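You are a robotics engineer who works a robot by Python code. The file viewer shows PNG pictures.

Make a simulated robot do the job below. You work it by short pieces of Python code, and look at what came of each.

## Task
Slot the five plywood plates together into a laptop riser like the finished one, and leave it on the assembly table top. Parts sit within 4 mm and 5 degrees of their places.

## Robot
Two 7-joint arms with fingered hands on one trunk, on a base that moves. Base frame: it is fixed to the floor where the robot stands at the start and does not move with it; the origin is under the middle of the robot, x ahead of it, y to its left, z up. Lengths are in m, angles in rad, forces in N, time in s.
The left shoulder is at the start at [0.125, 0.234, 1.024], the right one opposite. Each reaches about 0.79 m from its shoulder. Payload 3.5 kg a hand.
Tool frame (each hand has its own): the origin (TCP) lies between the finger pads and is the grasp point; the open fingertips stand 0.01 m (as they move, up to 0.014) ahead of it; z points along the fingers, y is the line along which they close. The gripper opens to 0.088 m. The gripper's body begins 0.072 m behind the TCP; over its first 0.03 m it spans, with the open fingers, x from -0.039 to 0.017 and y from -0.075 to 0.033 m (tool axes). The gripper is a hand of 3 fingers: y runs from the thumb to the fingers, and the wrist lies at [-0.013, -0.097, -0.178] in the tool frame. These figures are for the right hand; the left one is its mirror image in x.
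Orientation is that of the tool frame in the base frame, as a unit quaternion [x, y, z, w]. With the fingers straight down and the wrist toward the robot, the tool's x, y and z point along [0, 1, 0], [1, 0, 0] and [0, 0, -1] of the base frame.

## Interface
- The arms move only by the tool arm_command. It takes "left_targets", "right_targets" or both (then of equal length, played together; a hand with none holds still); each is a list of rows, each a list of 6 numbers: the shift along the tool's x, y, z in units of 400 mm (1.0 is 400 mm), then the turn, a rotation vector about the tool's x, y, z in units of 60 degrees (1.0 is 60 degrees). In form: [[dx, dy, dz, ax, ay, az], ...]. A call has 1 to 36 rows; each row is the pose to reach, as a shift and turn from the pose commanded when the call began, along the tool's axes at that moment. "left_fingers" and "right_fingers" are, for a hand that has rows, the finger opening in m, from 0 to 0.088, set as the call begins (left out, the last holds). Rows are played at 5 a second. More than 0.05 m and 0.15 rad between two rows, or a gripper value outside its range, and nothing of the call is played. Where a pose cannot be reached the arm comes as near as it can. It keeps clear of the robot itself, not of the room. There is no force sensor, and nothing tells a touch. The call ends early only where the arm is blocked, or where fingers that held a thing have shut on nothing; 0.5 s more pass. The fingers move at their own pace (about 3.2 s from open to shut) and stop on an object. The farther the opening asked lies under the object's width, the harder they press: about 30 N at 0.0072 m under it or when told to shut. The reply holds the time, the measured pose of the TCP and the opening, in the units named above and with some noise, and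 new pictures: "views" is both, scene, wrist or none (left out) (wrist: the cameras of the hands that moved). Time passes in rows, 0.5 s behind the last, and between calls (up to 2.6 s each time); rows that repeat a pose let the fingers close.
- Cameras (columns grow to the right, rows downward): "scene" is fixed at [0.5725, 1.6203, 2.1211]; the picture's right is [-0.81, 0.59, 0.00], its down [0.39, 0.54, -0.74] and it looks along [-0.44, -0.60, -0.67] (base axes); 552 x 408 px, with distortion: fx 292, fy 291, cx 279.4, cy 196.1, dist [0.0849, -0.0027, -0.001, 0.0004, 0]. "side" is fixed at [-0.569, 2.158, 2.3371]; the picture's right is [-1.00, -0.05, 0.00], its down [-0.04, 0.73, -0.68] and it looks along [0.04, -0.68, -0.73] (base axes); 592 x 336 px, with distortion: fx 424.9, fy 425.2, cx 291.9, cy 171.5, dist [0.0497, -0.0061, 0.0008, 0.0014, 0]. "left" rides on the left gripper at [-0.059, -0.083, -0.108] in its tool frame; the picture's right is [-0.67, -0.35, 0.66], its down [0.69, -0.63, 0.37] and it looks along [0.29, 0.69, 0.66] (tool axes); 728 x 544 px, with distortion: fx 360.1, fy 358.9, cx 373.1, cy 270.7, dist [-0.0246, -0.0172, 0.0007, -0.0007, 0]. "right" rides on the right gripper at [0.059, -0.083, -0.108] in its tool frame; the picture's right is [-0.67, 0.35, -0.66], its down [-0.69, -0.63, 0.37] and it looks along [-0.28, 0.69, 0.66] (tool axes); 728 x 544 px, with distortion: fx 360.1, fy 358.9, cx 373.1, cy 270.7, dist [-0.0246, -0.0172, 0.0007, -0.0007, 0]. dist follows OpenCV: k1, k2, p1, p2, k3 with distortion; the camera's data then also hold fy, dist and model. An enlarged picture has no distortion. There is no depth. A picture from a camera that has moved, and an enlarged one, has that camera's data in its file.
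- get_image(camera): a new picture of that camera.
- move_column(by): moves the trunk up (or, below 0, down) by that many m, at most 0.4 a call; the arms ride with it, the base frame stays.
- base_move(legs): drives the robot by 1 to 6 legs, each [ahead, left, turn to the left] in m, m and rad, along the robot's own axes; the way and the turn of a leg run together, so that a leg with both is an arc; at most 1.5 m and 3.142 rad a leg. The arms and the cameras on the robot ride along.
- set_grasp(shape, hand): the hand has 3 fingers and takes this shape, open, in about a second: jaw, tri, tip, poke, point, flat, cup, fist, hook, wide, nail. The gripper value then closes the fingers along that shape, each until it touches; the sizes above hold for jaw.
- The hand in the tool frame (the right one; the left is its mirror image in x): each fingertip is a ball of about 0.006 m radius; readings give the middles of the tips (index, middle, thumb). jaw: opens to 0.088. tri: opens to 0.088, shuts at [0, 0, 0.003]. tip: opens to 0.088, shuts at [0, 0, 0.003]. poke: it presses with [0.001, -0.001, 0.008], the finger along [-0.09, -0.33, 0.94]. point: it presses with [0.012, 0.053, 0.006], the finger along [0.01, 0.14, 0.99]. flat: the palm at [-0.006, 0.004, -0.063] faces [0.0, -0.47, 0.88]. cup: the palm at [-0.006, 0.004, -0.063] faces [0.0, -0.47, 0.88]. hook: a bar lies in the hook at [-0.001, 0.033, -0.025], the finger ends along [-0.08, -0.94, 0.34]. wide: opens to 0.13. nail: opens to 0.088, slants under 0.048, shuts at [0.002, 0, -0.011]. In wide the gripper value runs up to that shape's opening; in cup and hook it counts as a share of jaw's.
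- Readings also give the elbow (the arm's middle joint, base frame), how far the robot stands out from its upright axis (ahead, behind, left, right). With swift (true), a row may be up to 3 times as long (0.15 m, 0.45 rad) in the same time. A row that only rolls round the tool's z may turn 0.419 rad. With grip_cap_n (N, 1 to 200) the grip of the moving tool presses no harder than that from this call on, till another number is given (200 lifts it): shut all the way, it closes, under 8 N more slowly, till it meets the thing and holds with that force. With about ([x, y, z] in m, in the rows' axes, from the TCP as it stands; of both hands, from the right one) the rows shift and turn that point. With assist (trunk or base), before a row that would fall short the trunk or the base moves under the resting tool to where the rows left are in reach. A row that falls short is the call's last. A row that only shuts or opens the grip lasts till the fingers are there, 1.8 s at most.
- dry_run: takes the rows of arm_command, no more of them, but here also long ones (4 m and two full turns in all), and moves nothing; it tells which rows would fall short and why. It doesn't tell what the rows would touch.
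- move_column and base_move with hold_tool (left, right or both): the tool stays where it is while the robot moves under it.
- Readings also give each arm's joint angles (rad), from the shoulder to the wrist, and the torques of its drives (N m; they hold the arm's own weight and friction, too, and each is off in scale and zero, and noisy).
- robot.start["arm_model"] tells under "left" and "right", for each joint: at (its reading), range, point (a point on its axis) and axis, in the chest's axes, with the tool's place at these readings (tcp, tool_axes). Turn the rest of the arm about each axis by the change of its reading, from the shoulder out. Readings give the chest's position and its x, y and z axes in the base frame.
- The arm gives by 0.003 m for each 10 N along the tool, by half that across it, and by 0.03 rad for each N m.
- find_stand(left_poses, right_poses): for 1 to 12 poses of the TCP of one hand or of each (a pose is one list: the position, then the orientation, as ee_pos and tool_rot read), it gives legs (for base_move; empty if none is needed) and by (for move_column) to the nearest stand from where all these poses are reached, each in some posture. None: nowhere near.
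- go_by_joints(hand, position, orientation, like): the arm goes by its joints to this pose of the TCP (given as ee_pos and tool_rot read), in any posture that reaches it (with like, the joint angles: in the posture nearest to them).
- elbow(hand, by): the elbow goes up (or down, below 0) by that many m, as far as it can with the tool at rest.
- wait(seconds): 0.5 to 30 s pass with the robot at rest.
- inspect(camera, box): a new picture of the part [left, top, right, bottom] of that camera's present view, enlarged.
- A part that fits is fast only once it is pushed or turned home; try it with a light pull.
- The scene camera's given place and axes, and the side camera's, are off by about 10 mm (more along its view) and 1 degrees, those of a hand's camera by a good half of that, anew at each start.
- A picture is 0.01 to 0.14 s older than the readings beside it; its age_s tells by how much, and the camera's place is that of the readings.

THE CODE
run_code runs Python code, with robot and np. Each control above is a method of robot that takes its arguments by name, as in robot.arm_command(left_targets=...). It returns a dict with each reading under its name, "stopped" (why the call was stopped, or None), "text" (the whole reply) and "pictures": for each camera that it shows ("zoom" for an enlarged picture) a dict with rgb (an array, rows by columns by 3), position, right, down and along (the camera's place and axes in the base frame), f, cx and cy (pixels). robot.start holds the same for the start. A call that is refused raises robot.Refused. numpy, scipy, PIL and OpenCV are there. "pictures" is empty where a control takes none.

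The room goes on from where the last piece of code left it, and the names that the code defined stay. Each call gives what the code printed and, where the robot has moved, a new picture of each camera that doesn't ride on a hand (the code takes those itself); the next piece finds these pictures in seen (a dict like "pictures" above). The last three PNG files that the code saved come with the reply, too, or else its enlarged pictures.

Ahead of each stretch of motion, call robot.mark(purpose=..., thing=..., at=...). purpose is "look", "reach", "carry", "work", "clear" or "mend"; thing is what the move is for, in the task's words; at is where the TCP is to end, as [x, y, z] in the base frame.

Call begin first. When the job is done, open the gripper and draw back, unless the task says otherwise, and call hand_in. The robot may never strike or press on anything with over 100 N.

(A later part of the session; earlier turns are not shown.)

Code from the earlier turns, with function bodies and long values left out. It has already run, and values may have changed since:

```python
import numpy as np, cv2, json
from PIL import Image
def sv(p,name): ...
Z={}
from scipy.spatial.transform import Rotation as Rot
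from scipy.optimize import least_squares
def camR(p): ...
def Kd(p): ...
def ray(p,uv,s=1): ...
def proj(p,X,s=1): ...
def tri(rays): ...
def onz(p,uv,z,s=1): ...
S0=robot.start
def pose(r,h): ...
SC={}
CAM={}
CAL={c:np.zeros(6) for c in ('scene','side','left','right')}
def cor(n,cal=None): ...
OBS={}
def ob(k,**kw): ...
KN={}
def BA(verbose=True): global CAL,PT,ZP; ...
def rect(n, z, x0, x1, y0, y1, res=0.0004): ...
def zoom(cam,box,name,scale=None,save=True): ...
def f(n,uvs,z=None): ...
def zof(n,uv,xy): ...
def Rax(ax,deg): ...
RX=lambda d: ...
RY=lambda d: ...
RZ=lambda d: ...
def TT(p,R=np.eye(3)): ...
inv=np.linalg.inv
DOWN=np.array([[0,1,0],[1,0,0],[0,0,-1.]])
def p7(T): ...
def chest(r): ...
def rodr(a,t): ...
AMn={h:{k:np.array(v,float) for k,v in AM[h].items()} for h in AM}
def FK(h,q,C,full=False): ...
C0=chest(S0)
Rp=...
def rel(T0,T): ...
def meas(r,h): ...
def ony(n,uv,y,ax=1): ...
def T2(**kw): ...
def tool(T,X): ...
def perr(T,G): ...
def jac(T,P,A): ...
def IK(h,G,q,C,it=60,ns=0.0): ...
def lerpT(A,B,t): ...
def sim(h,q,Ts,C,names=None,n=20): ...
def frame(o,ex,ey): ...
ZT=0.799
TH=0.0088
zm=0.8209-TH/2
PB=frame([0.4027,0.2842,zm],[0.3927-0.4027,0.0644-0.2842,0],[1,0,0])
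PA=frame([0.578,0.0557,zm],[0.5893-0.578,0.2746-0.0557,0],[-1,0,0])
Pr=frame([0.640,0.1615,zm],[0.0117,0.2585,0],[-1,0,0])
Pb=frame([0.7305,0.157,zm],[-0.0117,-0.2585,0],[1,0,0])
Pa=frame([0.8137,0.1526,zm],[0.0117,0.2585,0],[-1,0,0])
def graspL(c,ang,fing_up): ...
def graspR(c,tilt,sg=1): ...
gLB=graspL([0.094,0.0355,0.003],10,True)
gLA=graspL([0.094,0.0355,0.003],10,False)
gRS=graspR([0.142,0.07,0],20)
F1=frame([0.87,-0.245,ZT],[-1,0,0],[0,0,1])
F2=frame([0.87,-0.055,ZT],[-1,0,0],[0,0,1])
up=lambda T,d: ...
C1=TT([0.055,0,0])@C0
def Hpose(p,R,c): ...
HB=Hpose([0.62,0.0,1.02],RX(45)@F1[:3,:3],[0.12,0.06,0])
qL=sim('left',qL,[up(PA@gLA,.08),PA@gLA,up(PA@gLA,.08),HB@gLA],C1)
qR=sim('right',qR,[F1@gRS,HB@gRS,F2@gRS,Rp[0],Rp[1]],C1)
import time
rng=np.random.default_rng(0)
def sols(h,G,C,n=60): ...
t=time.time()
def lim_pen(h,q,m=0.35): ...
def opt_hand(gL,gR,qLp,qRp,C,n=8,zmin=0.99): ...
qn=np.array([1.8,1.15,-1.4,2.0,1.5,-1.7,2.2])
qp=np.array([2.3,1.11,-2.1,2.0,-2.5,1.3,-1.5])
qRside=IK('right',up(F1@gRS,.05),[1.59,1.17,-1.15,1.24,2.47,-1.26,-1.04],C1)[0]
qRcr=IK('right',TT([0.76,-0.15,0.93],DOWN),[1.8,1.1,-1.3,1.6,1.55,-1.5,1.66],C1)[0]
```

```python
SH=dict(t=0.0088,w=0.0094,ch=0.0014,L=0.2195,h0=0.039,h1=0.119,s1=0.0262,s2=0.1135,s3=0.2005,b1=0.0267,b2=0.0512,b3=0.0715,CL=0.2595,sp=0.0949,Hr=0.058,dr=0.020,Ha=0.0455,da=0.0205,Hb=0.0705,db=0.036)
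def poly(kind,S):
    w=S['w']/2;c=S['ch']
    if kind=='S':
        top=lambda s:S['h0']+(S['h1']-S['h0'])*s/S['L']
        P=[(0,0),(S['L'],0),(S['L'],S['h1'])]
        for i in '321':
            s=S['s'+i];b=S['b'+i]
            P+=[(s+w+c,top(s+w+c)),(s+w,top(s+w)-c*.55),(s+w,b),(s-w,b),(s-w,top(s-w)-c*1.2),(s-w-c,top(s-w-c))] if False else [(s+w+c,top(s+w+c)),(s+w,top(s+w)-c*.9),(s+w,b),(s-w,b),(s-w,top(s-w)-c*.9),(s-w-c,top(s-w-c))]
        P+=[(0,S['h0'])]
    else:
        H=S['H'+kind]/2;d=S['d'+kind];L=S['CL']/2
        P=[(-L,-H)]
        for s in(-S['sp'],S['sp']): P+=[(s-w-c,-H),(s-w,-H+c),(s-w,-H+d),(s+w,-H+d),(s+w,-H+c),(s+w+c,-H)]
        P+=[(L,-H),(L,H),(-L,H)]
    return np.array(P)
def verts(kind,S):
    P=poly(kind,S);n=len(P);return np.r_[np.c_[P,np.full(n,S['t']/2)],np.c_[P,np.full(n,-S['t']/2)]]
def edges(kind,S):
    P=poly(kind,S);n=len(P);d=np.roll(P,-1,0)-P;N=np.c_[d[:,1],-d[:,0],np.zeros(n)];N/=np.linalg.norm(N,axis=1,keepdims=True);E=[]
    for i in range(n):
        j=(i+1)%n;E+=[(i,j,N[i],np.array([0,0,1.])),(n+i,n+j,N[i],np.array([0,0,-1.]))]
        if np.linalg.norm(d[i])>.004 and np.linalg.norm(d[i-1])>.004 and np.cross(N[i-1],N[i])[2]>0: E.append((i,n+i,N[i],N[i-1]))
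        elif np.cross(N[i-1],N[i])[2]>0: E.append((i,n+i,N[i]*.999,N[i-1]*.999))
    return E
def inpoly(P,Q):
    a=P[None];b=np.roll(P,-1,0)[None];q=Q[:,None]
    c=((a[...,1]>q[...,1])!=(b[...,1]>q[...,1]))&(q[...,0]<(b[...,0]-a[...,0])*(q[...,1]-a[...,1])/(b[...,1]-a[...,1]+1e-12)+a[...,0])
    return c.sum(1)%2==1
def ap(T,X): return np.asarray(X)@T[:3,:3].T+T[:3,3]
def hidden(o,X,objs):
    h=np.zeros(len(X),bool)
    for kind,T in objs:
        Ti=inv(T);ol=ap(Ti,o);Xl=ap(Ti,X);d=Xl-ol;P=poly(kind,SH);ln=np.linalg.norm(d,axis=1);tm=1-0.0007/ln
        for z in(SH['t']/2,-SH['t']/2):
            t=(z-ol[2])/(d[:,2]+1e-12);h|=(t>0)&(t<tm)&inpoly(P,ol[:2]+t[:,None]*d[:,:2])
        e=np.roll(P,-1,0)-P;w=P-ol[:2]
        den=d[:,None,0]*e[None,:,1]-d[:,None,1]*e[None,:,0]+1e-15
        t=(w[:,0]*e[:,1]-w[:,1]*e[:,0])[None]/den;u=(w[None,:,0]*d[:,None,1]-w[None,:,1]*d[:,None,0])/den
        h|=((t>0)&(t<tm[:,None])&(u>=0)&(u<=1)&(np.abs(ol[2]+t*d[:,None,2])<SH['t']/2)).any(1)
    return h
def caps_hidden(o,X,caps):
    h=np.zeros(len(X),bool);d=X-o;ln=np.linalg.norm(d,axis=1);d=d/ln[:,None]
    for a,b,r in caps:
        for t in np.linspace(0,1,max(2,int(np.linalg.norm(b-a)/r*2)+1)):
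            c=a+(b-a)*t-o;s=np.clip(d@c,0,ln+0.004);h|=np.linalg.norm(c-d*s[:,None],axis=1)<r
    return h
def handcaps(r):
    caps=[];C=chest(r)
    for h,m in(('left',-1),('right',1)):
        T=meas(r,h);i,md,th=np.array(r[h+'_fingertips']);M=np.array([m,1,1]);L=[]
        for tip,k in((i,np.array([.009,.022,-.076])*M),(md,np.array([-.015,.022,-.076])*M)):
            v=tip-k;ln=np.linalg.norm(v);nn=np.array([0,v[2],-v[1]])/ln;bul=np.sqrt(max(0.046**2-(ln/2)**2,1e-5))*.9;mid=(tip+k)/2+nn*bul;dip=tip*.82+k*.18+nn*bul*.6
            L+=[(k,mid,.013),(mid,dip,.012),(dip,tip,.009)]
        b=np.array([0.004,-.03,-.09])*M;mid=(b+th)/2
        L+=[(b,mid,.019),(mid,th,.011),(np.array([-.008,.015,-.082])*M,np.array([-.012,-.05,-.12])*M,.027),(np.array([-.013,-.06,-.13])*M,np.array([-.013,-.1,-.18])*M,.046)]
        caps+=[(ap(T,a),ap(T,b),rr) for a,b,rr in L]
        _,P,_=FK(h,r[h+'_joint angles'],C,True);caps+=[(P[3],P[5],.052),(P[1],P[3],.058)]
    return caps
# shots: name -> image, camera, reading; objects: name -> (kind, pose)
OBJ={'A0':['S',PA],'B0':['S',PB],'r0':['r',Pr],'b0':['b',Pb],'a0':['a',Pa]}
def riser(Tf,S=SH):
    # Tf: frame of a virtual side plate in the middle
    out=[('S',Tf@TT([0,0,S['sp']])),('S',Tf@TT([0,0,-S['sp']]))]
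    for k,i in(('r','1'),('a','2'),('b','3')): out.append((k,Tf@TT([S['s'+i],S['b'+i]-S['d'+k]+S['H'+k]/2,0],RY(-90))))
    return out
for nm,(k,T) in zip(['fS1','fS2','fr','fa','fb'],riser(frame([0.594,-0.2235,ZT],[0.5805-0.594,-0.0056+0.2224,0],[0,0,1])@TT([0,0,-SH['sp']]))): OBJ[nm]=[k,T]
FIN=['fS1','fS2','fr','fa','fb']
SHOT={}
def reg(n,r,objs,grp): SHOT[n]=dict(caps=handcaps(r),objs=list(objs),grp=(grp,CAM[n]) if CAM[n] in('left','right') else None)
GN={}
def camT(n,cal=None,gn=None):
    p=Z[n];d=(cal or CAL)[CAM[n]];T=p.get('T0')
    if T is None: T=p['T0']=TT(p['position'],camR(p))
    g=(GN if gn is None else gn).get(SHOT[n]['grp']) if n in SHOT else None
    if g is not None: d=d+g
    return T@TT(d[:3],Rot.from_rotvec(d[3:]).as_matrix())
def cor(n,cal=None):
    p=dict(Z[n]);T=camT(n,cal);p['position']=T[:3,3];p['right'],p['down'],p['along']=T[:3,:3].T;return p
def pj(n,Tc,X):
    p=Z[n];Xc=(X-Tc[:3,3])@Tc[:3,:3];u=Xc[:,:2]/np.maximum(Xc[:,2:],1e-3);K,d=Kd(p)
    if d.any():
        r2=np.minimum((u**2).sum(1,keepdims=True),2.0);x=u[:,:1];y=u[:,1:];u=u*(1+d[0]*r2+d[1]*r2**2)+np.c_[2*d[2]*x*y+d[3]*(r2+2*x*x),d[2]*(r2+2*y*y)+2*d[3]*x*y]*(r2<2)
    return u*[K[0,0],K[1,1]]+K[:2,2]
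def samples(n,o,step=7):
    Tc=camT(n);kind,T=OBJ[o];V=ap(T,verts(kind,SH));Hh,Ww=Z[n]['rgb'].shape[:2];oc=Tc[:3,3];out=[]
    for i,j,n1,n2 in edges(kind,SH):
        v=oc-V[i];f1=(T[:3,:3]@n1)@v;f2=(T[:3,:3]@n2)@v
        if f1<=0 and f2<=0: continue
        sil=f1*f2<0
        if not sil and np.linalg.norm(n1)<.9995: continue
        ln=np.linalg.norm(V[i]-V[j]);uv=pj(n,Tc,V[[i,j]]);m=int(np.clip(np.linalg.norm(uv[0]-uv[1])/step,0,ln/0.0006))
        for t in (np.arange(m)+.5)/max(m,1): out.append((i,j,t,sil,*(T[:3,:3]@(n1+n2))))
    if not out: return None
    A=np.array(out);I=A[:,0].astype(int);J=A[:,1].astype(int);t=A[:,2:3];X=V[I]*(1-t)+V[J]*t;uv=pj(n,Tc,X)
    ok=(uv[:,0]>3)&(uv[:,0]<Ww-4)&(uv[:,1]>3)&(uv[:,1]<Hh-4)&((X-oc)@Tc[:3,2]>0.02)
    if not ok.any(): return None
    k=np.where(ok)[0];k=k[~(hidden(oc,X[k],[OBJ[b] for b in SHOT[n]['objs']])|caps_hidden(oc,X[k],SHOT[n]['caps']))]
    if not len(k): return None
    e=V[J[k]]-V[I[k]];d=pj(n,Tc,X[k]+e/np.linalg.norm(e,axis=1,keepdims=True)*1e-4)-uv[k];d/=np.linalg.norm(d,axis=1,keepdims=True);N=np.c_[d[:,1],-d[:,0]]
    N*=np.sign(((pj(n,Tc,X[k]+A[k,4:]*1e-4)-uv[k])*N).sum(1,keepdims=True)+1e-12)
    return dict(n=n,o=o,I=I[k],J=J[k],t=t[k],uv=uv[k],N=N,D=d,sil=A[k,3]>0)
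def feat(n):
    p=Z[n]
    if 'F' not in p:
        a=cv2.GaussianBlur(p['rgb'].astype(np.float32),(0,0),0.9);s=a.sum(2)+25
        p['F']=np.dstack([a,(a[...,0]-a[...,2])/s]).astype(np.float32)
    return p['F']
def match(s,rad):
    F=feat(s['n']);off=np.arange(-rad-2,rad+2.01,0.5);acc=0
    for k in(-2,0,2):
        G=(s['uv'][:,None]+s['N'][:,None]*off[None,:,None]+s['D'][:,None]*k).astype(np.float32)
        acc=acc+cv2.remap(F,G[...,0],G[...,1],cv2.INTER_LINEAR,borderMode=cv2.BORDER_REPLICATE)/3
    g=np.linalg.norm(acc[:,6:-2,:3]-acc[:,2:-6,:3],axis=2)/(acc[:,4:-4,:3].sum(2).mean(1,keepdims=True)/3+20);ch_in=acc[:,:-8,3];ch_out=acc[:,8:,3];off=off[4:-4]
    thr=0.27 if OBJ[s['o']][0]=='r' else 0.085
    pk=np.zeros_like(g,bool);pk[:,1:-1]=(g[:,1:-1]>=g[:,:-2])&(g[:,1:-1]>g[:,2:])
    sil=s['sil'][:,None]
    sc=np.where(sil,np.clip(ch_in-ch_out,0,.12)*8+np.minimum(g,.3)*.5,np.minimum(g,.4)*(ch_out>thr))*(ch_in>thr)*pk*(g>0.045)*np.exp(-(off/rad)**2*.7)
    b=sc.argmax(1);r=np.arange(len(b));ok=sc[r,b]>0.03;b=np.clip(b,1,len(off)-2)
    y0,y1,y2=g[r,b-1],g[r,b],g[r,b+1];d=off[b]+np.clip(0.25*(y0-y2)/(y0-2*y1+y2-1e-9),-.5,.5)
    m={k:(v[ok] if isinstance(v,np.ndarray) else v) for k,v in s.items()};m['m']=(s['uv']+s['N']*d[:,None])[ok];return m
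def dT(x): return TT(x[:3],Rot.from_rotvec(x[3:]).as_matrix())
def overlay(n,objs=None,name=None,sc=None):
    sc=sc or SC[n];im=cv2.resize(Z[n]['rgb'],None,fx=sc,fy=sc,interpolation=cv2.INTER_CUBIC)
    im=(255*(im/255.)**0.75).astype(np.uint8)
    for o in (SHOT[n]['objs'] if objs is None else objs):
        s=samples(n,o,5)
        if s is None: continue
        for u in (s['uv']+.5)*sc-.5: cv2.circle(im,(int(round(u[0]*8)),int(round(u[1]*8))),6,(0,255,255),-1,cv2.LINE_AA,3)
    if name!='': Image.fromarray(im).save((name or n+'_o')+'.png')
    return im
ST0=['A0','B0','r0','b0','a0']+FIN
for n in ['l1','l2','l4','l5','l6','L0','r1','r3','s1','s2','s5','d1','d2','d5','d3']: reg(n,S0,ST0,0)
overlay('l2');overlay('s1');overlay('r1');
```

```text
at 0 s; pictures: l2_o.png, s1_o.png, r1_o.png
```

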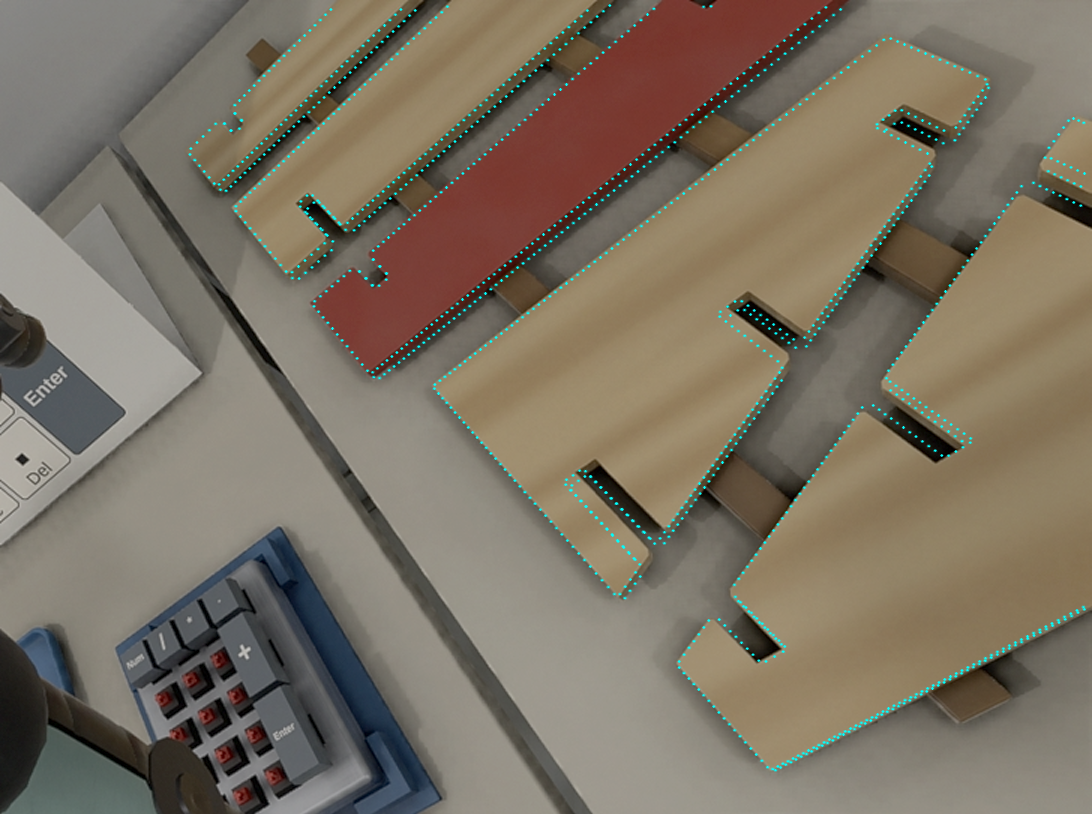

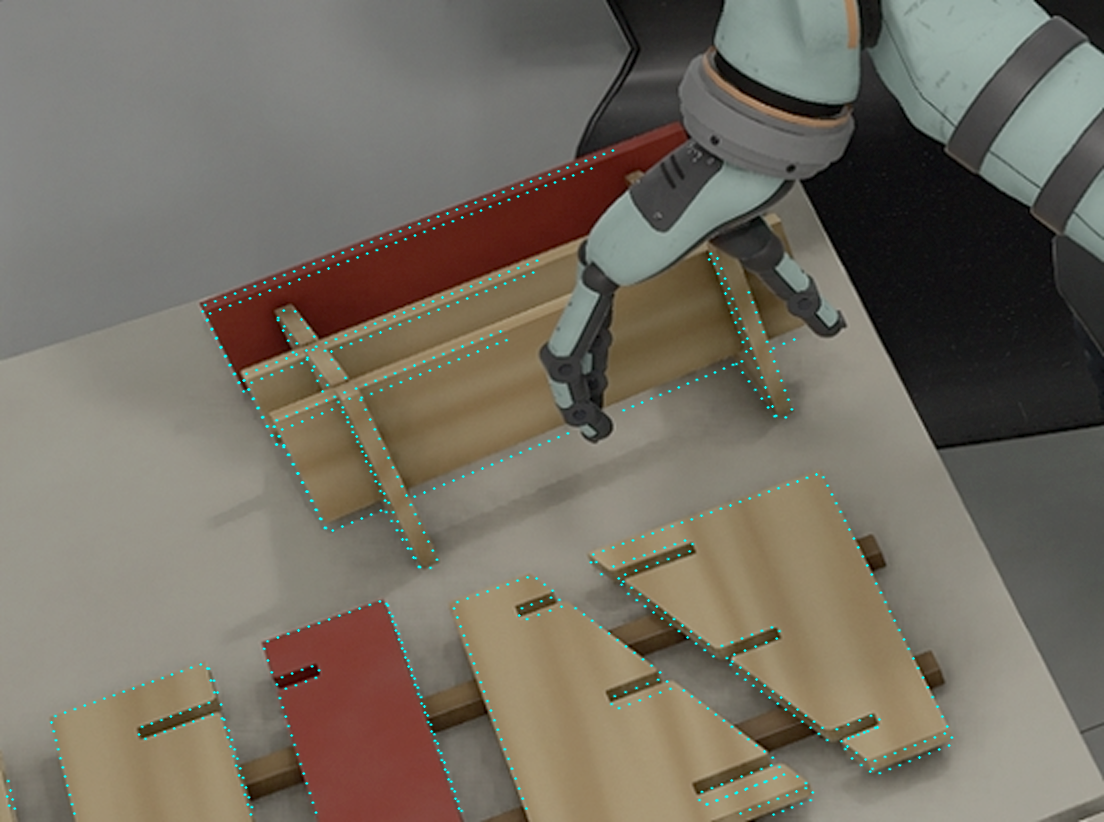

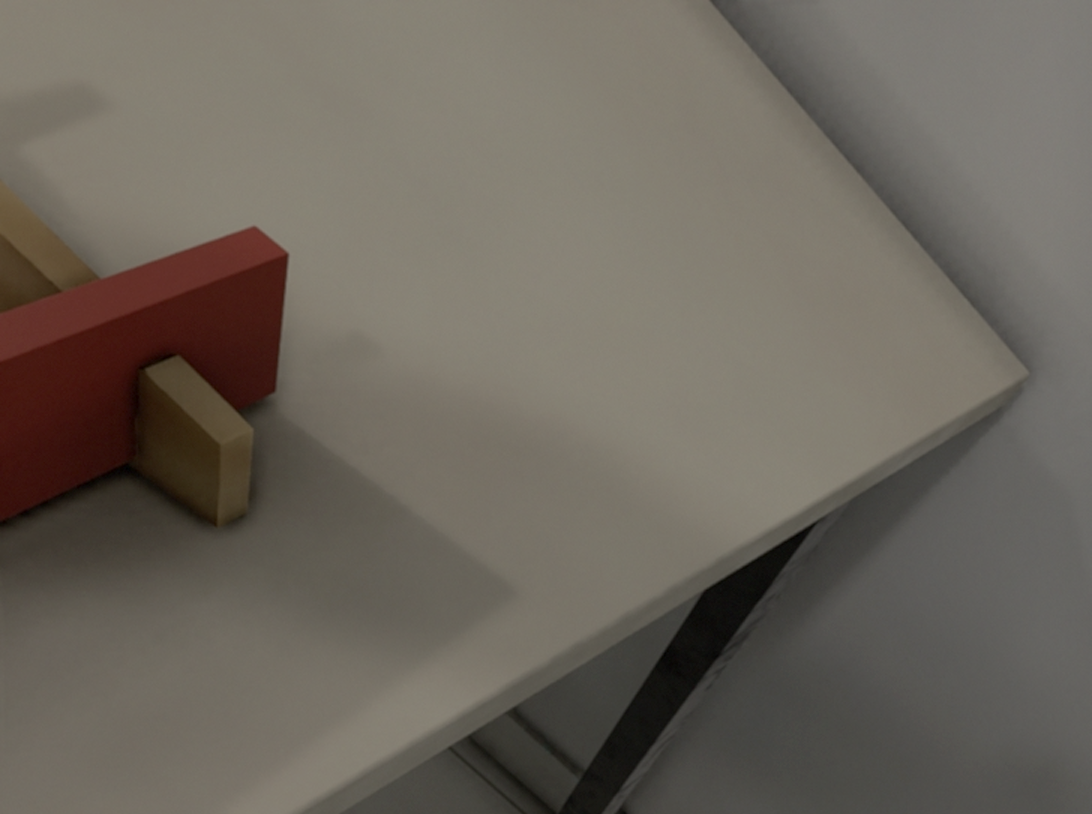

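```python
for n in ['L0','l1','l2','l4','l5','l6','l7']: print(Z[n]['position'],Z[n]['along'],Z[n]['f'],Z[n]['cx'],Z[n]['cy'])
SH.update(s1=0.0247,s2=0.1097,s3=0.1947)
def caps_hidden(o,X,caps):
    h=np.zeros(len(X),bool);d=X-o;ln=np.linalg.norm(d,axis=1);d=d/ln[:,None]
    for a,b,r in caps:
        Cs=a+(b-a)*np.linspace(0,1,max(2,int(np.linalg.norm(b-a)/r*2)+1))[:,None]-o
        if np.linalg.norm(Cs,axis=1).min()<r+0.004: continue
        for c in Cs:
            s=np.clip(d@c,0,ln+0.004);h|=np.linalg.norm(c-d*s[:,None],axis=1)<r
    return h
CON={k:'flat' for k in ST0[:5]};CON.update(fS1='stand',fS2='stand',fr='up',fa='up',fb='up')
GZ=np.array([ZT,0.8209-TH/2]);PRI={};LINK=[]
def con_res(o,T,gz):
    c=CON.get(o);out=[]
    if c=='flat': out=[(T[2,3]-gz[1])/5e-5,T[2,0]/3e-4,T[2,1]/5e-4]
    if c=='stand': out=[(T[2,3]-gz[0])/5e-5,T[2,0]/3e-4,T[2,2]/2e-3]
    if c=='up': out=[T[2,0]/1e-3,T[2,2]/3e-3]
    if o in PRI: out=np.r_[out,perr(T,PRI[o][0])/np.repeat(PRI[o][1:],3)]
    return np.array(out,float)
def fit(shots,objs,rads=(6,4,2.5,2.5),cal=(),shape=(),gn=True,gz=False,use=None,verbose=True,sig=0.7):
    global GZ,COV,IDX
    idx={};k=0
    for c in cal: idx[('c',c)]=slice(k,k+6);k+=6
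    for o in objs: idx[('o',o)]=slice(k,k+6);k+=6
    grps=sorted({SHOT[n]['grp'] for n in shots if SHOT[n]['grp']}) if gn else []
    for g in grps: idx[('g',g)]=slice(k,k+6);k+=6;GN.setdefault(g,np.zeros(6))
    idx['s']=slice(k,k+len(shape));k+=len(shape);idx['z']=slice(k,k+2);k+=2;NP=k
    for rad in rads:
        Ms=[]
        for n in shots:
            for o in SHOT[n]['objs']:
                if use is not None and o not in use: continue
                s=samples(n,o)
                if s is not None:
                    m=match(s,rad if CAM[n] in('left','right') else max(2,rad*.5))
                    if len(m['m']): Ms.append(m)
        for it in range(3):
            Hs=np.zeros((NP,NP));gr=np.zeros(NP);st={}
            def add(r,Js,w=None):
                if not Js: return
                ii=np.concatenate([np.arange(NP)[s] for s,_ in Js]);J=np.hstack([j for _,j in Js]);w=np.ones(len(r)) if w is None else w
                Hs[np.ix_(ii,ii)]+=J.T@(J*w[:,None]);gr[ii]+=J.T@(r*w)
            E6=np.eye(6)*1e-6;D6=[dT(e) for e in E6]
            VS={kd:[verts(kd,{**SH,p:SH[p]+1e-6}) for p in shape] for kd in 'Srab'};V0={kd:verts(kd,SH) for kd in 'Srab'}
            for m in Ms:
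                n,o=m['n'],m['o'];kind,T=OBJ[o];Tc=camT(n)
                fn=lambda Tc,T,V:((pj(n,Tc,ap(T,V[m['I']]*(1-m['t'])+V[m['J']]*m['t']))-m['m'])*m['N']).sum(1)
                V=V0[kind];r=fn(Tc,T,V);Js=[]
                key=m['I']*100+m['J'];_,iv,cn=np.unique(key,return_inverse=True,return_counts=True)
                w=1/(1+(r/(0.25*rad+.1))**2)/sig**2/(1+cn[iv]/5.)
                if ('c',CAM[n]) in idx or ('g',SHOT[n]['grp']) in idx:
                    Jc=np.array([fn(Tc@d,T,V)-r for d in D6]).T*1e6
                    for kk in(('c',CAM[n]),('g',SHOT[n]['grp'])):
                        if kk in idx: Js.append((idx[kk],Jc))
                if ('o',o) in idx: Js.append((idx[('o',o)],np.array([fn(Tc,T@d,V)-r for d in D6]).T*1e6))
                if shape: Js.append((idx['s'],np.array([fn(Tc,T,v)-r for v in VS[kind]]).T*1e6))
                add(r,Js,w);st.setdefault(n,[]).append(r)
            for c in cal:
                s=(1 if c in('scene','side') else .6)*np.array([.008,.008,.014,.014,.014,.014]);add(CAL[c]/s,[(idx[('c',c)],np.diag(1/s))])
                for kk in KN:
                    for n,uv in OBS[kk].items():
                        if CAM[n]!=c: continue
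                        Tc=camT(n);sp=0.0015*Z[n]['f']/np.linalg.norm(KN[kk]-Tc[:3,3]);fn=lambda Tc:(pj(n,Tc,KN[kk][None])[0]-((np.array(uv)+.5)/SC[n]-.5))/sp
                        r=fn(Tc);add(r,[(idx[('c',c)],np.array([fn(Tc@d)-r for d in D6]).T*1e6)])
            for g in grps:
                s=np.array([3e-4]*3+[1e-3]*3);add(GN[g]/s,[(idx[('g',g)],np.diag(1/s))])
            for o in objs:
                T=OBJ[o][1];r=con_res(o,T,GZ)
                if len(r): add(r,[(idx[('o',o)],np.array([con_res(o,T@d,GZ)-r for d in D6]).T*1e6)]+([(idx['z'],np.array([con_res(o,T,GZ+e)-r for e in np.eye(2)*1e-6]).T*1e6)] if gz else []))
            Hs+=np.eye(NP)*4e2;dx=-np.linalg.solve(Hs,gr)
            for c in cal: CAL[c]=CAL[c]+dx[idx[('c',c)]]
            for g in grps: GN[g]=GN[g]+dx[idx[('g',g)]]
            for o in objs: OBJ[o][1]=OBJ[o][1]@dT(dx[idx[('o',o)]])
            for p,d in zip(shape,dx[idx['s']]): SH[p]+=float(d)
            GZ=GZ+dx[idx['z']]
    COV=inv(Hs);IDX=idx
    if verbose: print(' '.join('%s:%d/%.2f'%(n,len(np.concatenate(v)),np.median(np.abs(np.concatenate(v)))) for n,v in st.items()))
def sd(k): return np.sqrt(np.diag(COV)[IDX[k]])
for nm,(k,T) in zip(FIN,riser(frame([0.594,-0.2235,ZT],[0.5805-0.594,-0.0056+0.2224,0],[0,0,1])@TT([0,0,-SH['sp']]))): OBJ[nm]=[k,T]
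SH0=['l1','l2','l4','l5','l6','r1','r3','s1','s2','s5','d1','d2','d5']
t=time.time();fit(SH0,ST0,cal=list(CAL),shape=[k for k in SH if k!='ch'],gz=True);print(time.time()-t)
print({k:round(v*1000,2) for k,v in SH.items()},GZ,sd('z'))
for c in CAL: print(c,CAL[c],sd(('c',c)))
for o in ST0: print(o,OBJ[o][1][:3,3],OBJ[o][1][:3,0])
overlay('l2');overlay('s1');overlay('r3');
```

```text
[0.3653 0.2641 1.2199] [ 0.6945  0.2838 -0.6612] 360.1 373.1 270.7
[0.3653 0.2641 1.2199] [ 0.6945  0.2838 -0.6612] 737.3 -74.9 523.3
[0.3653 0.2641 1.2199] [ 0.6945  0.2838 -0.6612] 568.5 39.6 237.9
[0.3653 0.2641 1.2199] [ 0.6945  0.2838 -0.6612] 2000.0 -1105.1 -99.1
[0.3653 0.2641 1.2199] [ 0.6945  0.2838 -0.6612] 2143.8 -1495.9 305.7
[0.3653 0.2641 1.2199] [ 0.6945  0.2838 -0.6612] 3209.5 -684.7 772.8
[0.3653 0.2641 1.2199] [ 0.6945  0.2838 -0.6612] 1335.4 184.7 -445.0
l1:947/0.13 l2:812/0.25 l4:402/0.20 l5:387/0.35 l6:522/0.23 r1:239/0.11 r3:505/0.27 s1:541/0.14 s2:539/0.14 s5:186/0.09 d1:564/0.10 d2:332/0.13 d5:322/0.10
6.38704252243042
{'t': 8.68, 'w': 9.43, 'ch': 1.4, 'L': 219.05, 'h0': 39.77, 'h1': 119.45, 's1': 24.63, 's2': 109.41, 's3': 194.21, 'b1': 27.74, 'b2': 51.74, 'b3': 71.63, 'CL': 258.97, 'sp': 94.71, 'Hr': 57.55, 'dr': 20.2, 'Ha': 45.9, 'da': 22.13, 'Hb': 70.53, 'db': 36.05} [0.8019 0.8186] [0.0009 0.0009]
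scene [ 0.008   0.0029 -0.0086 -0.0068  0.0085 -0.0171] [0.0022 0.0018 0.0036 0.001  0.0012 0.0009]
side [ 0.0018 -0.0001  0.0001  0.0006 -0.0045  0.0061] [0.0031 0.0021 0.0044 0.0007 0.0009 0.001 ]
left [-0.0041 -0.0047  0.0092 -0.0099 -0.0027 -0.0004] [0.0007 0.0006 0.0007 0.0015 0.0014 0.0013]
right [-0.0036  0.0016 -0.0006  0.0084 -0.0062  0.001 ] [0.0008 0.0009 0.0012 0.0025 0.0023 0.002 ]
A0 [0.5789 0.0565 0.8186] [0.0476 0.9989 0.    ]
B0 [0.4023 0.2841 0.8186] [-0.0478 -0.9989 -0.    ]
r0 [0.6399 0.1632 0.8186] [0.0472 0.9989 0.    ]
b0 [0.7301 0.1589 0.8186] [-0.0469 -0.9989  0.    ]
a0 [0.8132 0.155  0.8186] [ 0.0474  0.9989 -0.    ]
fS1 [ 0.5924 -0.22    0.8019] [-0.062   0.9981  0.    ]
fS2 [ 0.4042 -0.2322  0.8019] [-0.0657  0.9978  0.    ]
fr [ 0.4969 -0.2013  0.8389] [ 0.9977  0.0682 -0.    ]
fa [ 0.4914 -0.1169  0.8547] [ 0.9978  0.0656 -0.0001]
fb [ 0.4858 -0.0319  0.8736] [ 0.998   0.0638 -0.0003]
at 0 s; pictures: l2_o.png, s1_o.png, r3_o.png
```

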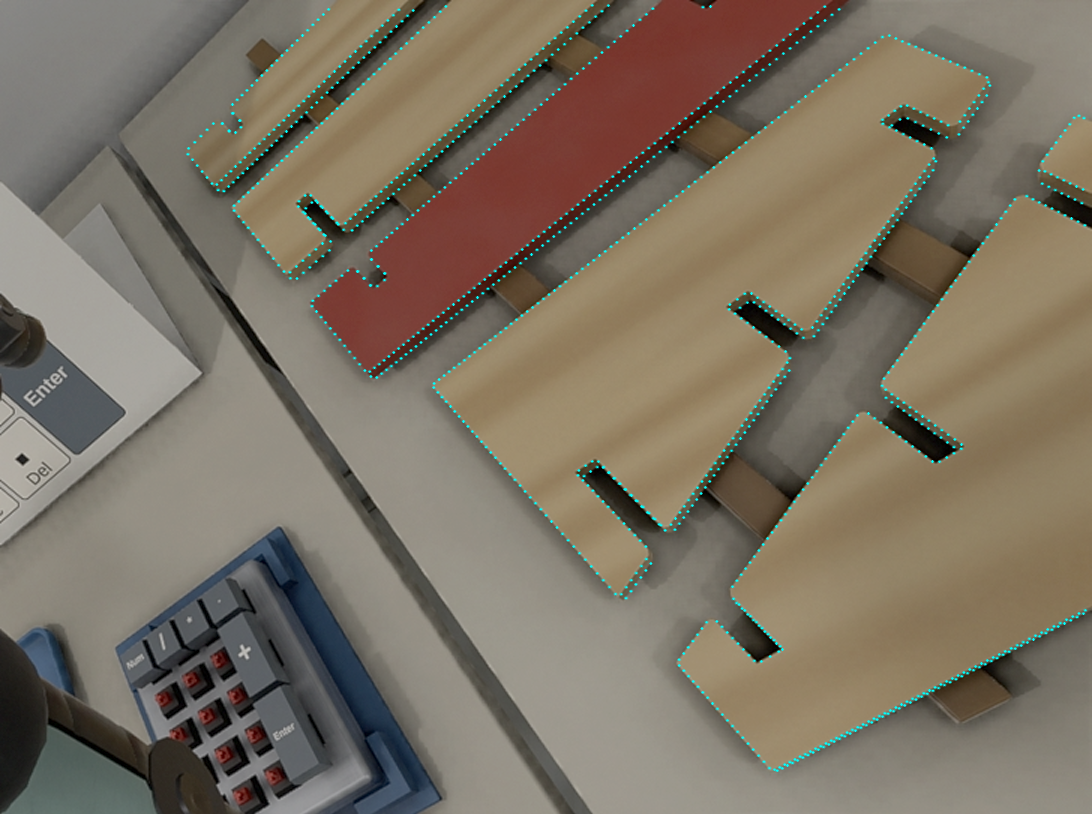

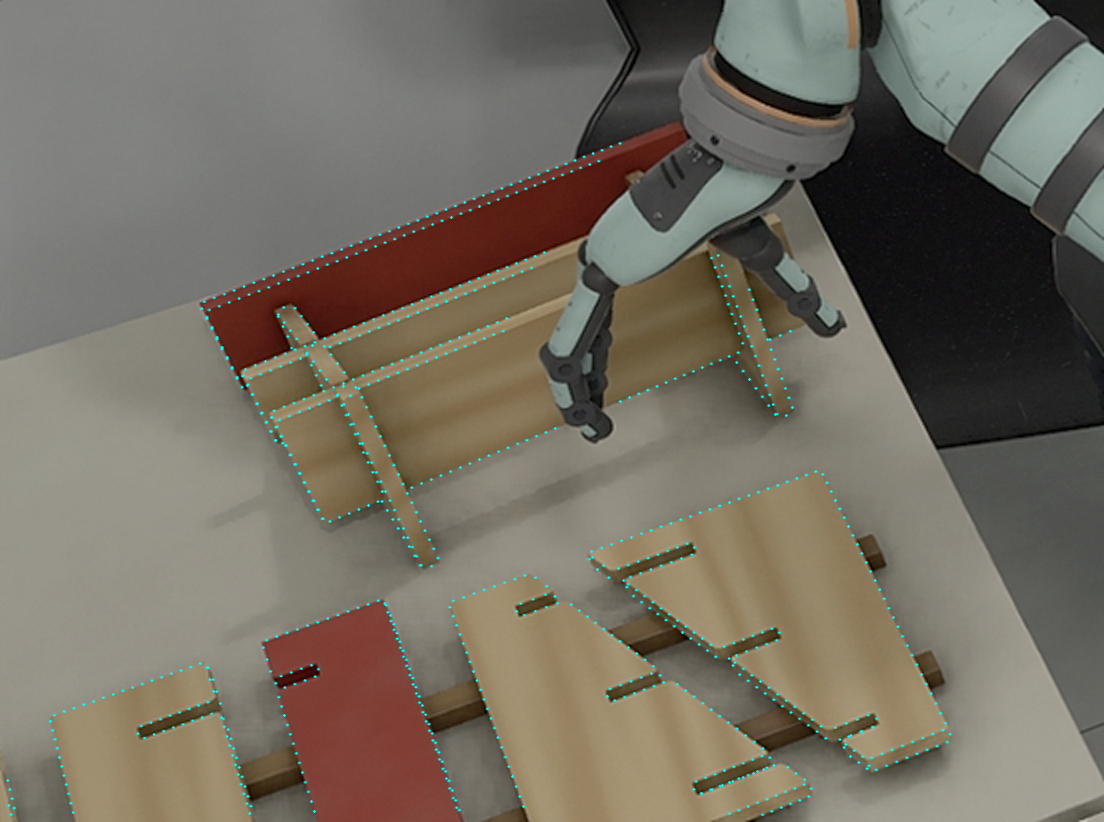

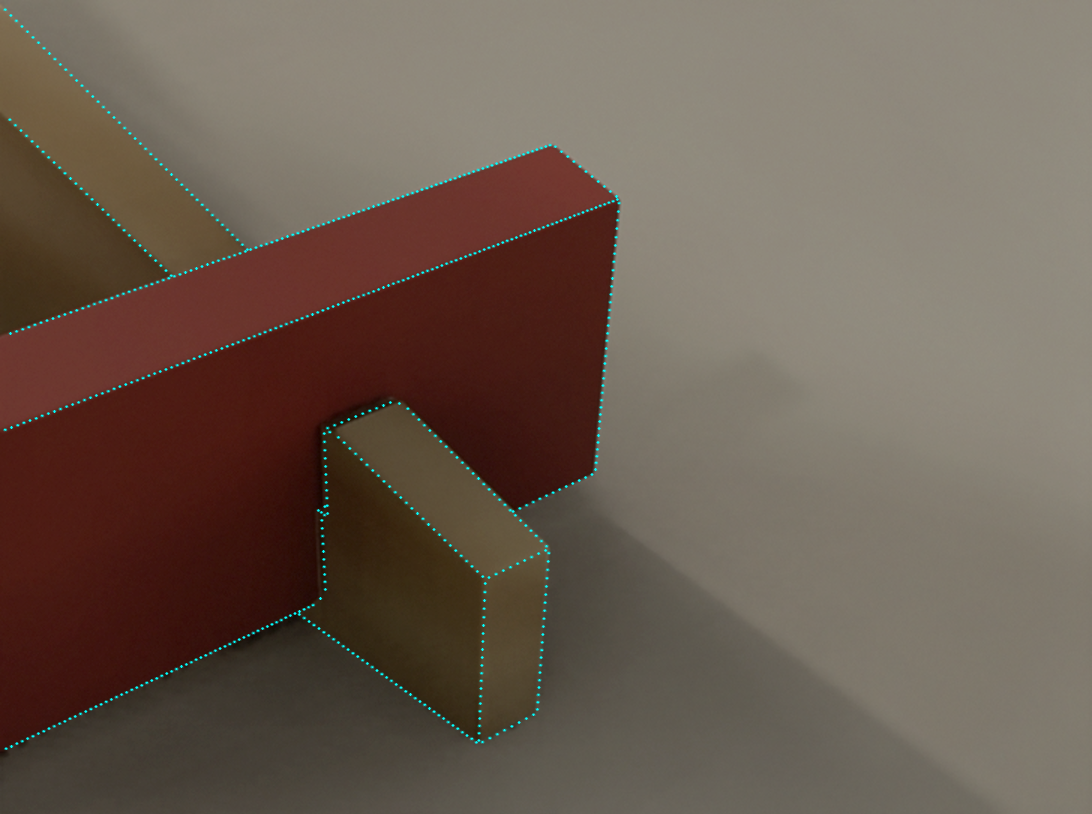

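```python
from scipy.ndimage import gaussian_filter1d
CMD={h:meas(S0,h) for h in('left','right')};LAST=S0
def path(T0,Ws,vl=0.04,va=0.13,blend=0.25):
    Ts=[T0]+list(Ws);ds=np.array([max(np.linalg.norm(perr(a,b)[:3])/vl,np.linalg.norm(perr(a,b)[3:])/va,1e-3) for a,b in zip(Ts,Ts[1:])]);cs=np.r_[0,np.cumsum(ds)]
    def raw(s):
        i=min(np.searchsorted(cs,s,'right')-1,len(ds)-1);return lerpT(Ts[i],Ts[i+1],(s-cs[i])/ds[i])
    def at(u):
        s=u*cs[-1]
        for i in range(1,len(ds)):
            b=min(ds[i-1],ds[i])*blend*2*0.99 if blend<=.25 else min(ds[i-1],ds[i])*.5
            if abs(s-cs[i])<b:
                t=(s-cs[i]+b)/(2*b);return lerpT(lerpT(raw(cs[i]-b),Ts[i],t),lerpT(Ts[i],raw(cs[i]+b),t),t)
        return raw(s)
    return at,cs[-1]
def prof(n):
    v=np.minimum(1,np.minimum(np.arange(n)+.7,n-np.arange(n)-.5)/2.2);return np.cumsum(v)/v.sum()
def plan(left=None,right=None,n=None,vl=0.04,va=0.13,blend=0.25,start=None):
    start=start or CMD
    Pp={h:path(start[h],W,vl,va,blend) for h,W in(('left',left),('right',right)) if W is not None}
    L=max(p[1] for p in Pp.values())
    if n is None:
        n=1
        while np.diff(np.r_[0,prof(n)]).max()*L>1.0: n+=1
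    return {h:[p[0](u) for u in prof(n)] for h,p in Pp.items()}
def dry(pl,k=1):
    kw={}
    for h,Ts in pl.items():
        k=max(k,int(np.ceil(len(Ts)/36)));kw[h+'_targets']=[rel(CMD[h],T) for T in Ts[::-1][::k][::-1]]
    t=robot.dry_run(**kw)['text'];t='\n'.join(l for l in t.split('\n') if 'fingertips' not in l);print('dry',len(Ts),t);return 'every row' in t
def show(r,hs=('left','right')):
    for h in hs:
        e=perr(CMD[h],meas(r,h));print(h,r[h+'_ee_pos'],'err',(e*1000).round(1),'w',r[h+'_grip_width'],'q',np.round(r[h+'_joint angles'],2),'elb',r[h+'_elbow'])
    print('t',r['time_s'],'stopped',r['stopped'],'chest',r['chest position'])
def play(pl,lf=None,rf=None,**kw):
    global LAST
    for h,Ts in pl.items(): kw[h+'_targets']=[rel(CMD[h],T) for T in Ts]
    if lf is not None: kw['left_fingers']=lf
    if rf is not None: kw['right_fingers']=rf
    r=robot.arm_command(**kw);LAST=r
    for h,Ts in pl.items(): CMD[h]=Ts[-1]
    show(r,pl.keys())
    extra=[k for k in r if k not in S0]
    if r['stopped'] or extra: print({k:r[k] for k in extra})
    if r['stopped'] or any(np.linalg.norm(perr(CMD[h],meas(r,h))[:3])>0.02 for h in pl):
        print(r['text'])
        for h in pl: CMD[h]=meas(r,h)
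        raise RuntimeError('stopped')
    return r
def gbj(h,T,like):
    global LAST
    p=p7(T);r=robot.go_by_joints(hand=h,position=p[:3],orientation=p[3:],like=list(map(float,like)));LAST=r;CMD[h]=T;show(r,[h]);print({k:r[k] for k in r if k not in S0});return r
def mark(pu,th,T): robot.mark(purpose=pu,thing=th,at=[float(round(v,4)) for v in T[:3,3]])
PB=OBJ['B0'][1];PA=OBJ['A0'][1]
for tilt in (0,8,14):
  for ang in (10,13):
    g=graspL([0.092,0.0355,0.003],ang,True)@TT([0,0,0],RY(tilt));G=PB@g
    for q0 in ([1.5,1.3,-1,2.45,1.6,-2,2.35],[2.0,1.3,-1.7,2.45,1.45,-1.55,2.35]):
        q,e,P=IK('left',G,q0,C0,11);q,e,P=IK('left',G,q,C0,10);print(tilt,ang,G[:3,3],G[:3,2].round(2),q.round(2),round(e,4),P[3].round(2),P[5].round(3))
    dry(plan(left=[up(G,.06),G]))
def jline(h,q0,q1,C):
    X=np.array([FK(h,np.array(q0)+(np.array(q1)-q0)*t,C)[:3,3] for t in np.linspace(0,1,9)]);print(X.T.round(3))
jline('right',S0['right_joint angles'],[1.9,0.89,-0.74,1.65,2.53,-1.57,-1.21],C0)
```

```text
0 10 [0.4334 0.1905 0.8216] [-0.  0. -1.] [ 1.34  1.32 -1.04  2.51  1.5  -1.98  2.34] 0.0299 [0.31 0.48 1.01] [0.355 0.194 0.998]
0 10 [0.4334 0.1905 0.8216] [-0.  0. -1.] [ 1.97  1.38 -1.76  2.51  1.33 -1.62  2.4 ] 0.0361 [0.31 0.46 1.11] [0.357 0.194 1.   ]
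dry 11 left hand would fall short: row 7, 8, 9, 10, 11 (row 7: joint 4 at its end (1 is at the shoulder); short by 0.011 m and 0.0 rad; another posture of the arm reaches the last pose; with assist the robot looks for a place from which the rows are in reach)
0 13 [0.4334 0.1905 0.8216] [-0.  0. -1.] [ 1.37  1.3  -1.07  2.51  1.53 -2.04  2.43] 0.028 [0.31 0.47 1.01] [0.354 0.188 0.998]
0 13 [0.4334 0.1905 0.8216] [-0.  0. -1.] [ 1.98  1.36 -1.78  2.51  1.36 -1.66  2.48] 0.0336 [0.32 0.45 1.11] [0.356 0.189 1.   ]
dry 11 left hand would fall short: row 7, 8, 9, 10, 11 (row 7: joint 4, 6 at its end (1 is at the shoulder); short by 0.007 m and 0.0 rad; another posture of the arm reaches the last pose; with assist the robot looks for a place from which the rows are in reach)
8 10 [0.4334 0.1905 0.8216] [-0.02  0.14 -0.99] [ 1.48  1.23 -1.17  2.51  1.65 -2.2   2.47] 0.0153 [0.33 0.45 1.02] [0.349 0.167 0.999]
8 10 [0.4334 0.1905 0.8216] [-0.02  0.14 -0.99] [ 2.04  1.26 -1.81  2.51  1.47 -1.78  2.47] 0.0182 [0.34 0.43 1.12] [0.35  0.167 1.   ]
dry 11 left hand would fall short: row 8, 9, 10, 11 (row 8: joint 4, 6 at its end (1 is at the shoulder); short by 0.035 m and 0.017 rad; the last pose is in reach with the trunk moved by -0.05 m; with assist the robot looks for a place from which the rows are in reach)
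8 13 [0.4334 0.1905 0.8216] [-0.02  0.14 -0.99] [ 1.51  1.21 -1.21  2.51  1.69 -2.25  2.56] 0.011 [0.34 0.45 1.02] [0.348 0.161 0.999]
8 13 [0.4334 0.1905 0.8216] [-0.02  0.14 -0.99] [ 2.05  1.24 -1.82  2.51  1.51 -1.81  2.54] 0.0131 [0.34 0.42 1.12] [0.348 0.161 1.   ]
dry 11 left hand would fall short: row 8, 9, 10, 11 (row 8: joint 4, 6 at its end (1 is at the shoulder); short by 0.031 m and 0.017 rad; the last pose is in reach with the trunk moved by -0.05 m; with assist the robot looks for a place from which the rows are in reach)
14 10 [0.4334 0.1905 0.8216] [-0.03  0.24 -0.97] [ 1.58  1.16 -1.28  2.51  1.77 -2.34  2.57] 0.0026 [0.35 0.43 1.03] [0.343 0.148 0.997]
14 10 [0.4334 0.1905 0.8216] [-0.03  0.24 -0.97] [ 2.08  1.17 -1.84  2.51  1.58 -1.88  2.52] 0.003 [0.36 0.41 1.12] [0.343 0.148 0.997]
dry 11 every row is in reach
14 13 [0.4334 0.1905 0.8216] [-0.04  0.24 -0.97] [ 1.61  1.15 -1.31  2.51  1.82 -2.37  2.65] 0.0 [0.36 0.43 1.03] [0.344 0.143 0.997]
14 13 [0.4334 0.1905 0.8216] [-0.04  0.24 -0.97] [ 2.1   1.15 -1.85  2.51  1.62 -1.91  2.58] 0.0 [0.36 0.4  1.13] [0.344 0.143 0.997]
dry 11 every row is in reach
[[ 0.518  0.453  0.381  0.321  0.3    0.331  0.395  0.463  0.509]
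 [-0.439 -0.543 -0.587 -0.518 -0.346 -0.144  0.007  0.058  0.015]
 [ 1.056  1.139  1.294  1.465  1.573  1.565  1.448  1.276  1.109]]
at 0 s; pictures: scene, side
```

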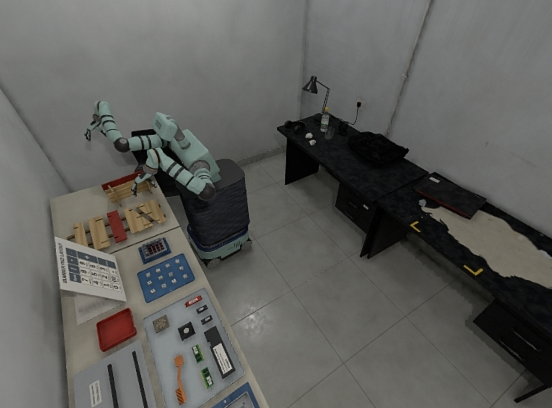

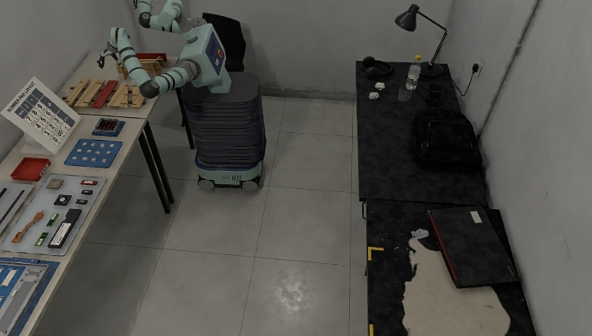

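```python
ZT=GZ[0]
gLA=graspL([0.092,0.0365,0.003],10,False)@TT([0,0,0],RY(5))
gRS=graspR([0.142,0.071,0],25)
def HP(p,s,u,g): 
    R=frame([0,0,0],s,u)[:3,:3];return TT(p,R)@TT(-g[:3,3])
HA=HP([0.64,0.06,1.04],[-0.92,-0.28,-0.28],[-0.25,-0.15,0.95],gLA)
print((PA@gLA)[:3])
qL=sim('left',S0['left_joint angles'],[up(PA@gLA,.06),PA@gLA,up(PA@gLA,.12),HA@gLA],C0)
dry(plan(left=[up(PA@gLA,.06),PA@gLA,up(PA@gLA,.12),HA@gLA]))
back=lambda T,d:T@TT([0,0,-d])
W=back(HA@gRS,0.10);print(W[:3])
q0=np.array(S0['right_joint angles'])
def dev(h,q0,q1,C):
    X=np.array([FK(h,np.array(q0)+(np.array(q1)-q0)*t,C)[:3,3] for t in np.linspace(0,1,15)]);d=X[-1]-X[0];t=np.clip((X-X[0])@d/(d@d),0,1)
    return np.linalg.norm(X-X[0]-t[:,None]*d,axis=1).max().round(3),X[:,2].min().round(3),X[:,0].max().round(3)
for q,P,m in sols('right',W,C0,40): print('  ',q.round(2),P[3].round(2),round(m,2),*dev('right',q0,q,C0))
```

```text
[[-0.1261  0.992  -0.0111  0.5468]
 [ 0.9882  0.1266  0.0865  0.1502]
 [ 0.0872 -0.     -0.9962  0.8216]]
l 0 [ 1.52  1.01 -0.92  2.09  1.71 -2.21  2.14] err 0.000 marg 0.30 trav 0.8 minz 1.00 q6 2.10 elb [0.37 0.41 1.  ] wr [0.45 0.13 1.06]
l 1 [ 1.37  0.97 -0.95  2.09  1.5  -2.12  2.09] err 0.000 marg 0.41 trav 0.2 minz 0.96 q6 2.12 elb [0.37 0.41 0.96] wr [0.45 0.13 1.  ]
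l 2 [ 1.67  1.05 -0.91  2.05  1.9  -2.28  2.15] err 0.000 marg 0.41 trav 0.4 minz 0.96 q6 2.13 elb [0.38 0.4  1.04] wr [0.45 0.14 1.12]
l 3 [ 1.87  1.12 -1.18  1.49  2.47 -1.17  2.79] err 0.000 marg 0.19 trav 1.1 minz 1.05 q6 1.17 elb [0.37 0.4  1.09] wr [0.58 0.22 1.15]
dry 31 every row is in reach
[[-0.7285 -0.3095  0.6112  0.5254]
 [-0.1903  0.9485  0.2534  0.0127]
 [-0.6581  0.0683 -0.7498  1.1338]]
   [ 2.57  1.13 -1.67  1.76  2.58 -0.77 -0.85] [ 0.31 -0.37  1.23] 0.28 0.632 1.056 0.525
   [ 2.57  1.13 -1.66  1.76  2.58 -0.77 -0.85] [ 0.31 -0.37  1.23] 0.28 0.632 1.056 0.525
   [ 2.57  1.13 -1.66  1.76  2.58 -0.77 -0.85] [ 0.31 -0.37  1.23] 0.29 0.632 1.056 0.525
   [ 1.98  0.95 -0.8   1.74  2.15 -1.32 -0.36] [ 0.39 -0.36  1.12] 0.71 0.559 1.056 0.525
   [ 1.9   0.88 -0.66  1.74  2.11 -1.46 -0.29] [ 0.4  -0.34  1.1 ] 0.75 0.543 1.056 0.525
   [ 1.71  0.2   0.06  1.73  2.08 -2.55  0.18] [ 0.42 -0.19  0.99] 0.31 0.444 1.056 0.525
   [ 1.71  0.2   0.06  1.73  2.09 -2.57  0.18] [ 0.42 -0.19  0.99] 0.3 0.443 1.056 0.525
   [ 2.8   1.08 -1.99  1.75 -0.56  0.65  1.65] [ 0.28 -0.35  1.27] 0.16 0.553 1.056 0.525
   [ 2.65  1.12 -1.78  1.75 -0.84  0.72  1.82] [ 0.3  -0.36  1.24] 0.31 0.53 1.056 0.525
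   [ 2.37  1.12 -1.38  1.76 -1.23  0.91  2.  ] [ 0.34 -0.37  1.2 ] 0.6 0.488 1.056 0.525
   [ 2.19  1.08 -1.13  1.75 -1.44  1.07  2.05] [ 0.36 -0.37  1.17] 0.76 0.459 1.056 0.525
   [ 2.07  1.02 -0.94  1.75 -1.6   1.2   2.05] [ 0.37 -0.37  1.14] 0.77 0.435 1.056 0.525
   [ 1.92  0.9  -0.7   1.74 -1.83  1.42  2.02] [ 0.39 -0.35  1.1 ] 0.77 0.402 1.056 0.525
   [ 1.87  0.83 -0.59  1.74 -1.95  1.53  1.99] [ 0.4  -0.34  1.08] 0.78 0.385 1.056 0.525
   [ 1.72  0.45 -0.16  1.73 -2.58  2.13  1.66] [ 0.43 -0.25  1.01] 0.28 0.315 1.056 0.525
   [ 1.72  0.45 -0.16  1.73 -2.58  2.13  1.66] [ 0.43 -0.25  1.01] 0.28 0.315 1.056 0.525
at 0 s; pictures: scene, side
```

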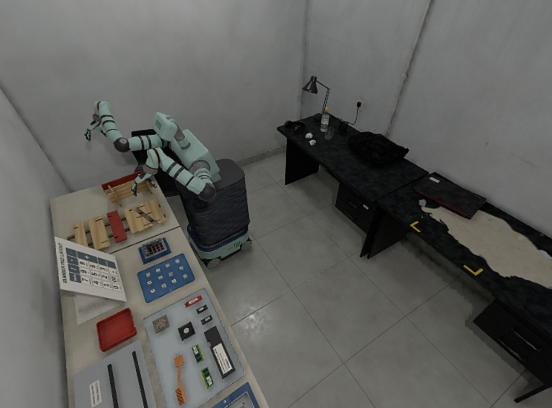

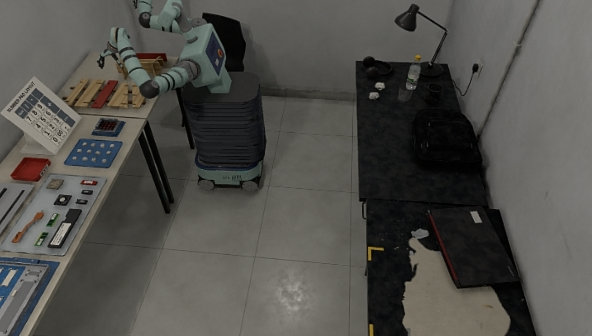

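```python
GRP=[0]
SIZE={'scene':(552,408),'side':(592,336),'left':(728,544),'right':(728,544)}
def full(cam,name):
    p=robot.get_image(camera=cam)['pictures'][cam];Z[name]=p;CAM[name]=cam;SC[name]=1.5 if cam in('left','right') else 2;return p
def snap(objs,cams=('left',),roi=(),tiles=False):
    """roi: list of (cam, 3D points, min zoom box width)"""
    GRP[0]+=1;g=GRP[0];out=[];base={}
    for c in set(cams)|{r[0] for r in roi}:
        n='%s%d'%(c[:2].upper(),g);full(c,n);reg(n,LAST,objs,g);base[c]=n
        if c in cams: out.append(n)
    for i,(c,X,mw) in enumerate(roi):
        Tc=camT(base[c]);X=np.atleast_2d(X);X=X[(X-Tc[:3,3])@Tc[:3,2]>0.03]
        if not len(X): continue
        W_,H_=SIZE[c];uv=pj(base[c],Tc,X);lo=np.clip(uv.min(0)-4,0,[W_,H_]);hi=np.clip(uv.max(0)+4,0,[W_,H_])
        if (hi-lo).min()<=0: continue
        w=min(W_,max(mw,hi[0]-lo[0],(hi[1]-lo[1])*W_/H_));h=w*H_/W_;cx=np.clip((lo[0]+hi[0])/2,w/2,W_-w/2);cy=np.clip((lo[1]+hi[1])/2,h/2,H_-h/2)
        n='%s_%d'%(base[c],i);zoom(c,[cx-w/2,cy-h/2,cx+w/2,cy+h/2],n,save=False);reg(n,LAST,objs,g);out.append(n)
    print(out);return out
def VV(o): return ap(OBJ[o][1],verts(OBJ[o][0],SH))
def raw(n,name=None,g=0.75):
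    im=cv2.resize(Z[n]['rgb'],None,fx=SC[n],fy=SC[n],interpolation=cv2.INTER_CUBIC);Image.fromarray((255*(im/255.)**g).astype(np.uint8)).save((name or n)+'.png')
G=PA@gLA
mark('reach','side plate',G)
play(plan(left=[up(G,.05)]))
sh=snap(ST0,roi=[('left',VV('A0'),120),('left',VV('B0'),120),('left',VV('fb'),120),('left',VV('fS1'),120),('left',VV('b0'),120)])
overlay(sh[0]);
```

```text
left [0.5467, 0.1497, 0.874] err [-0.1 -0.5  2.4  3.4  0.3  0.5] w 0.0879 q [ 1.51  1.02 -0.94  2.12  1.7  -2.2   2.15] elb [0.371, 0.4079, 1.0063]
t 3.1 stopped None chest [0.0669, -0.0002, 1.023]
{"left joints allow a turn about the tool's z of": [2.443, -1.396]}
['LE1', 'LE1_0', 'LE1_1', 'LE1_2', 'LE1_3', 'LE1_4']
at 3 s; pictures: scene, side, LE1_o.png
```

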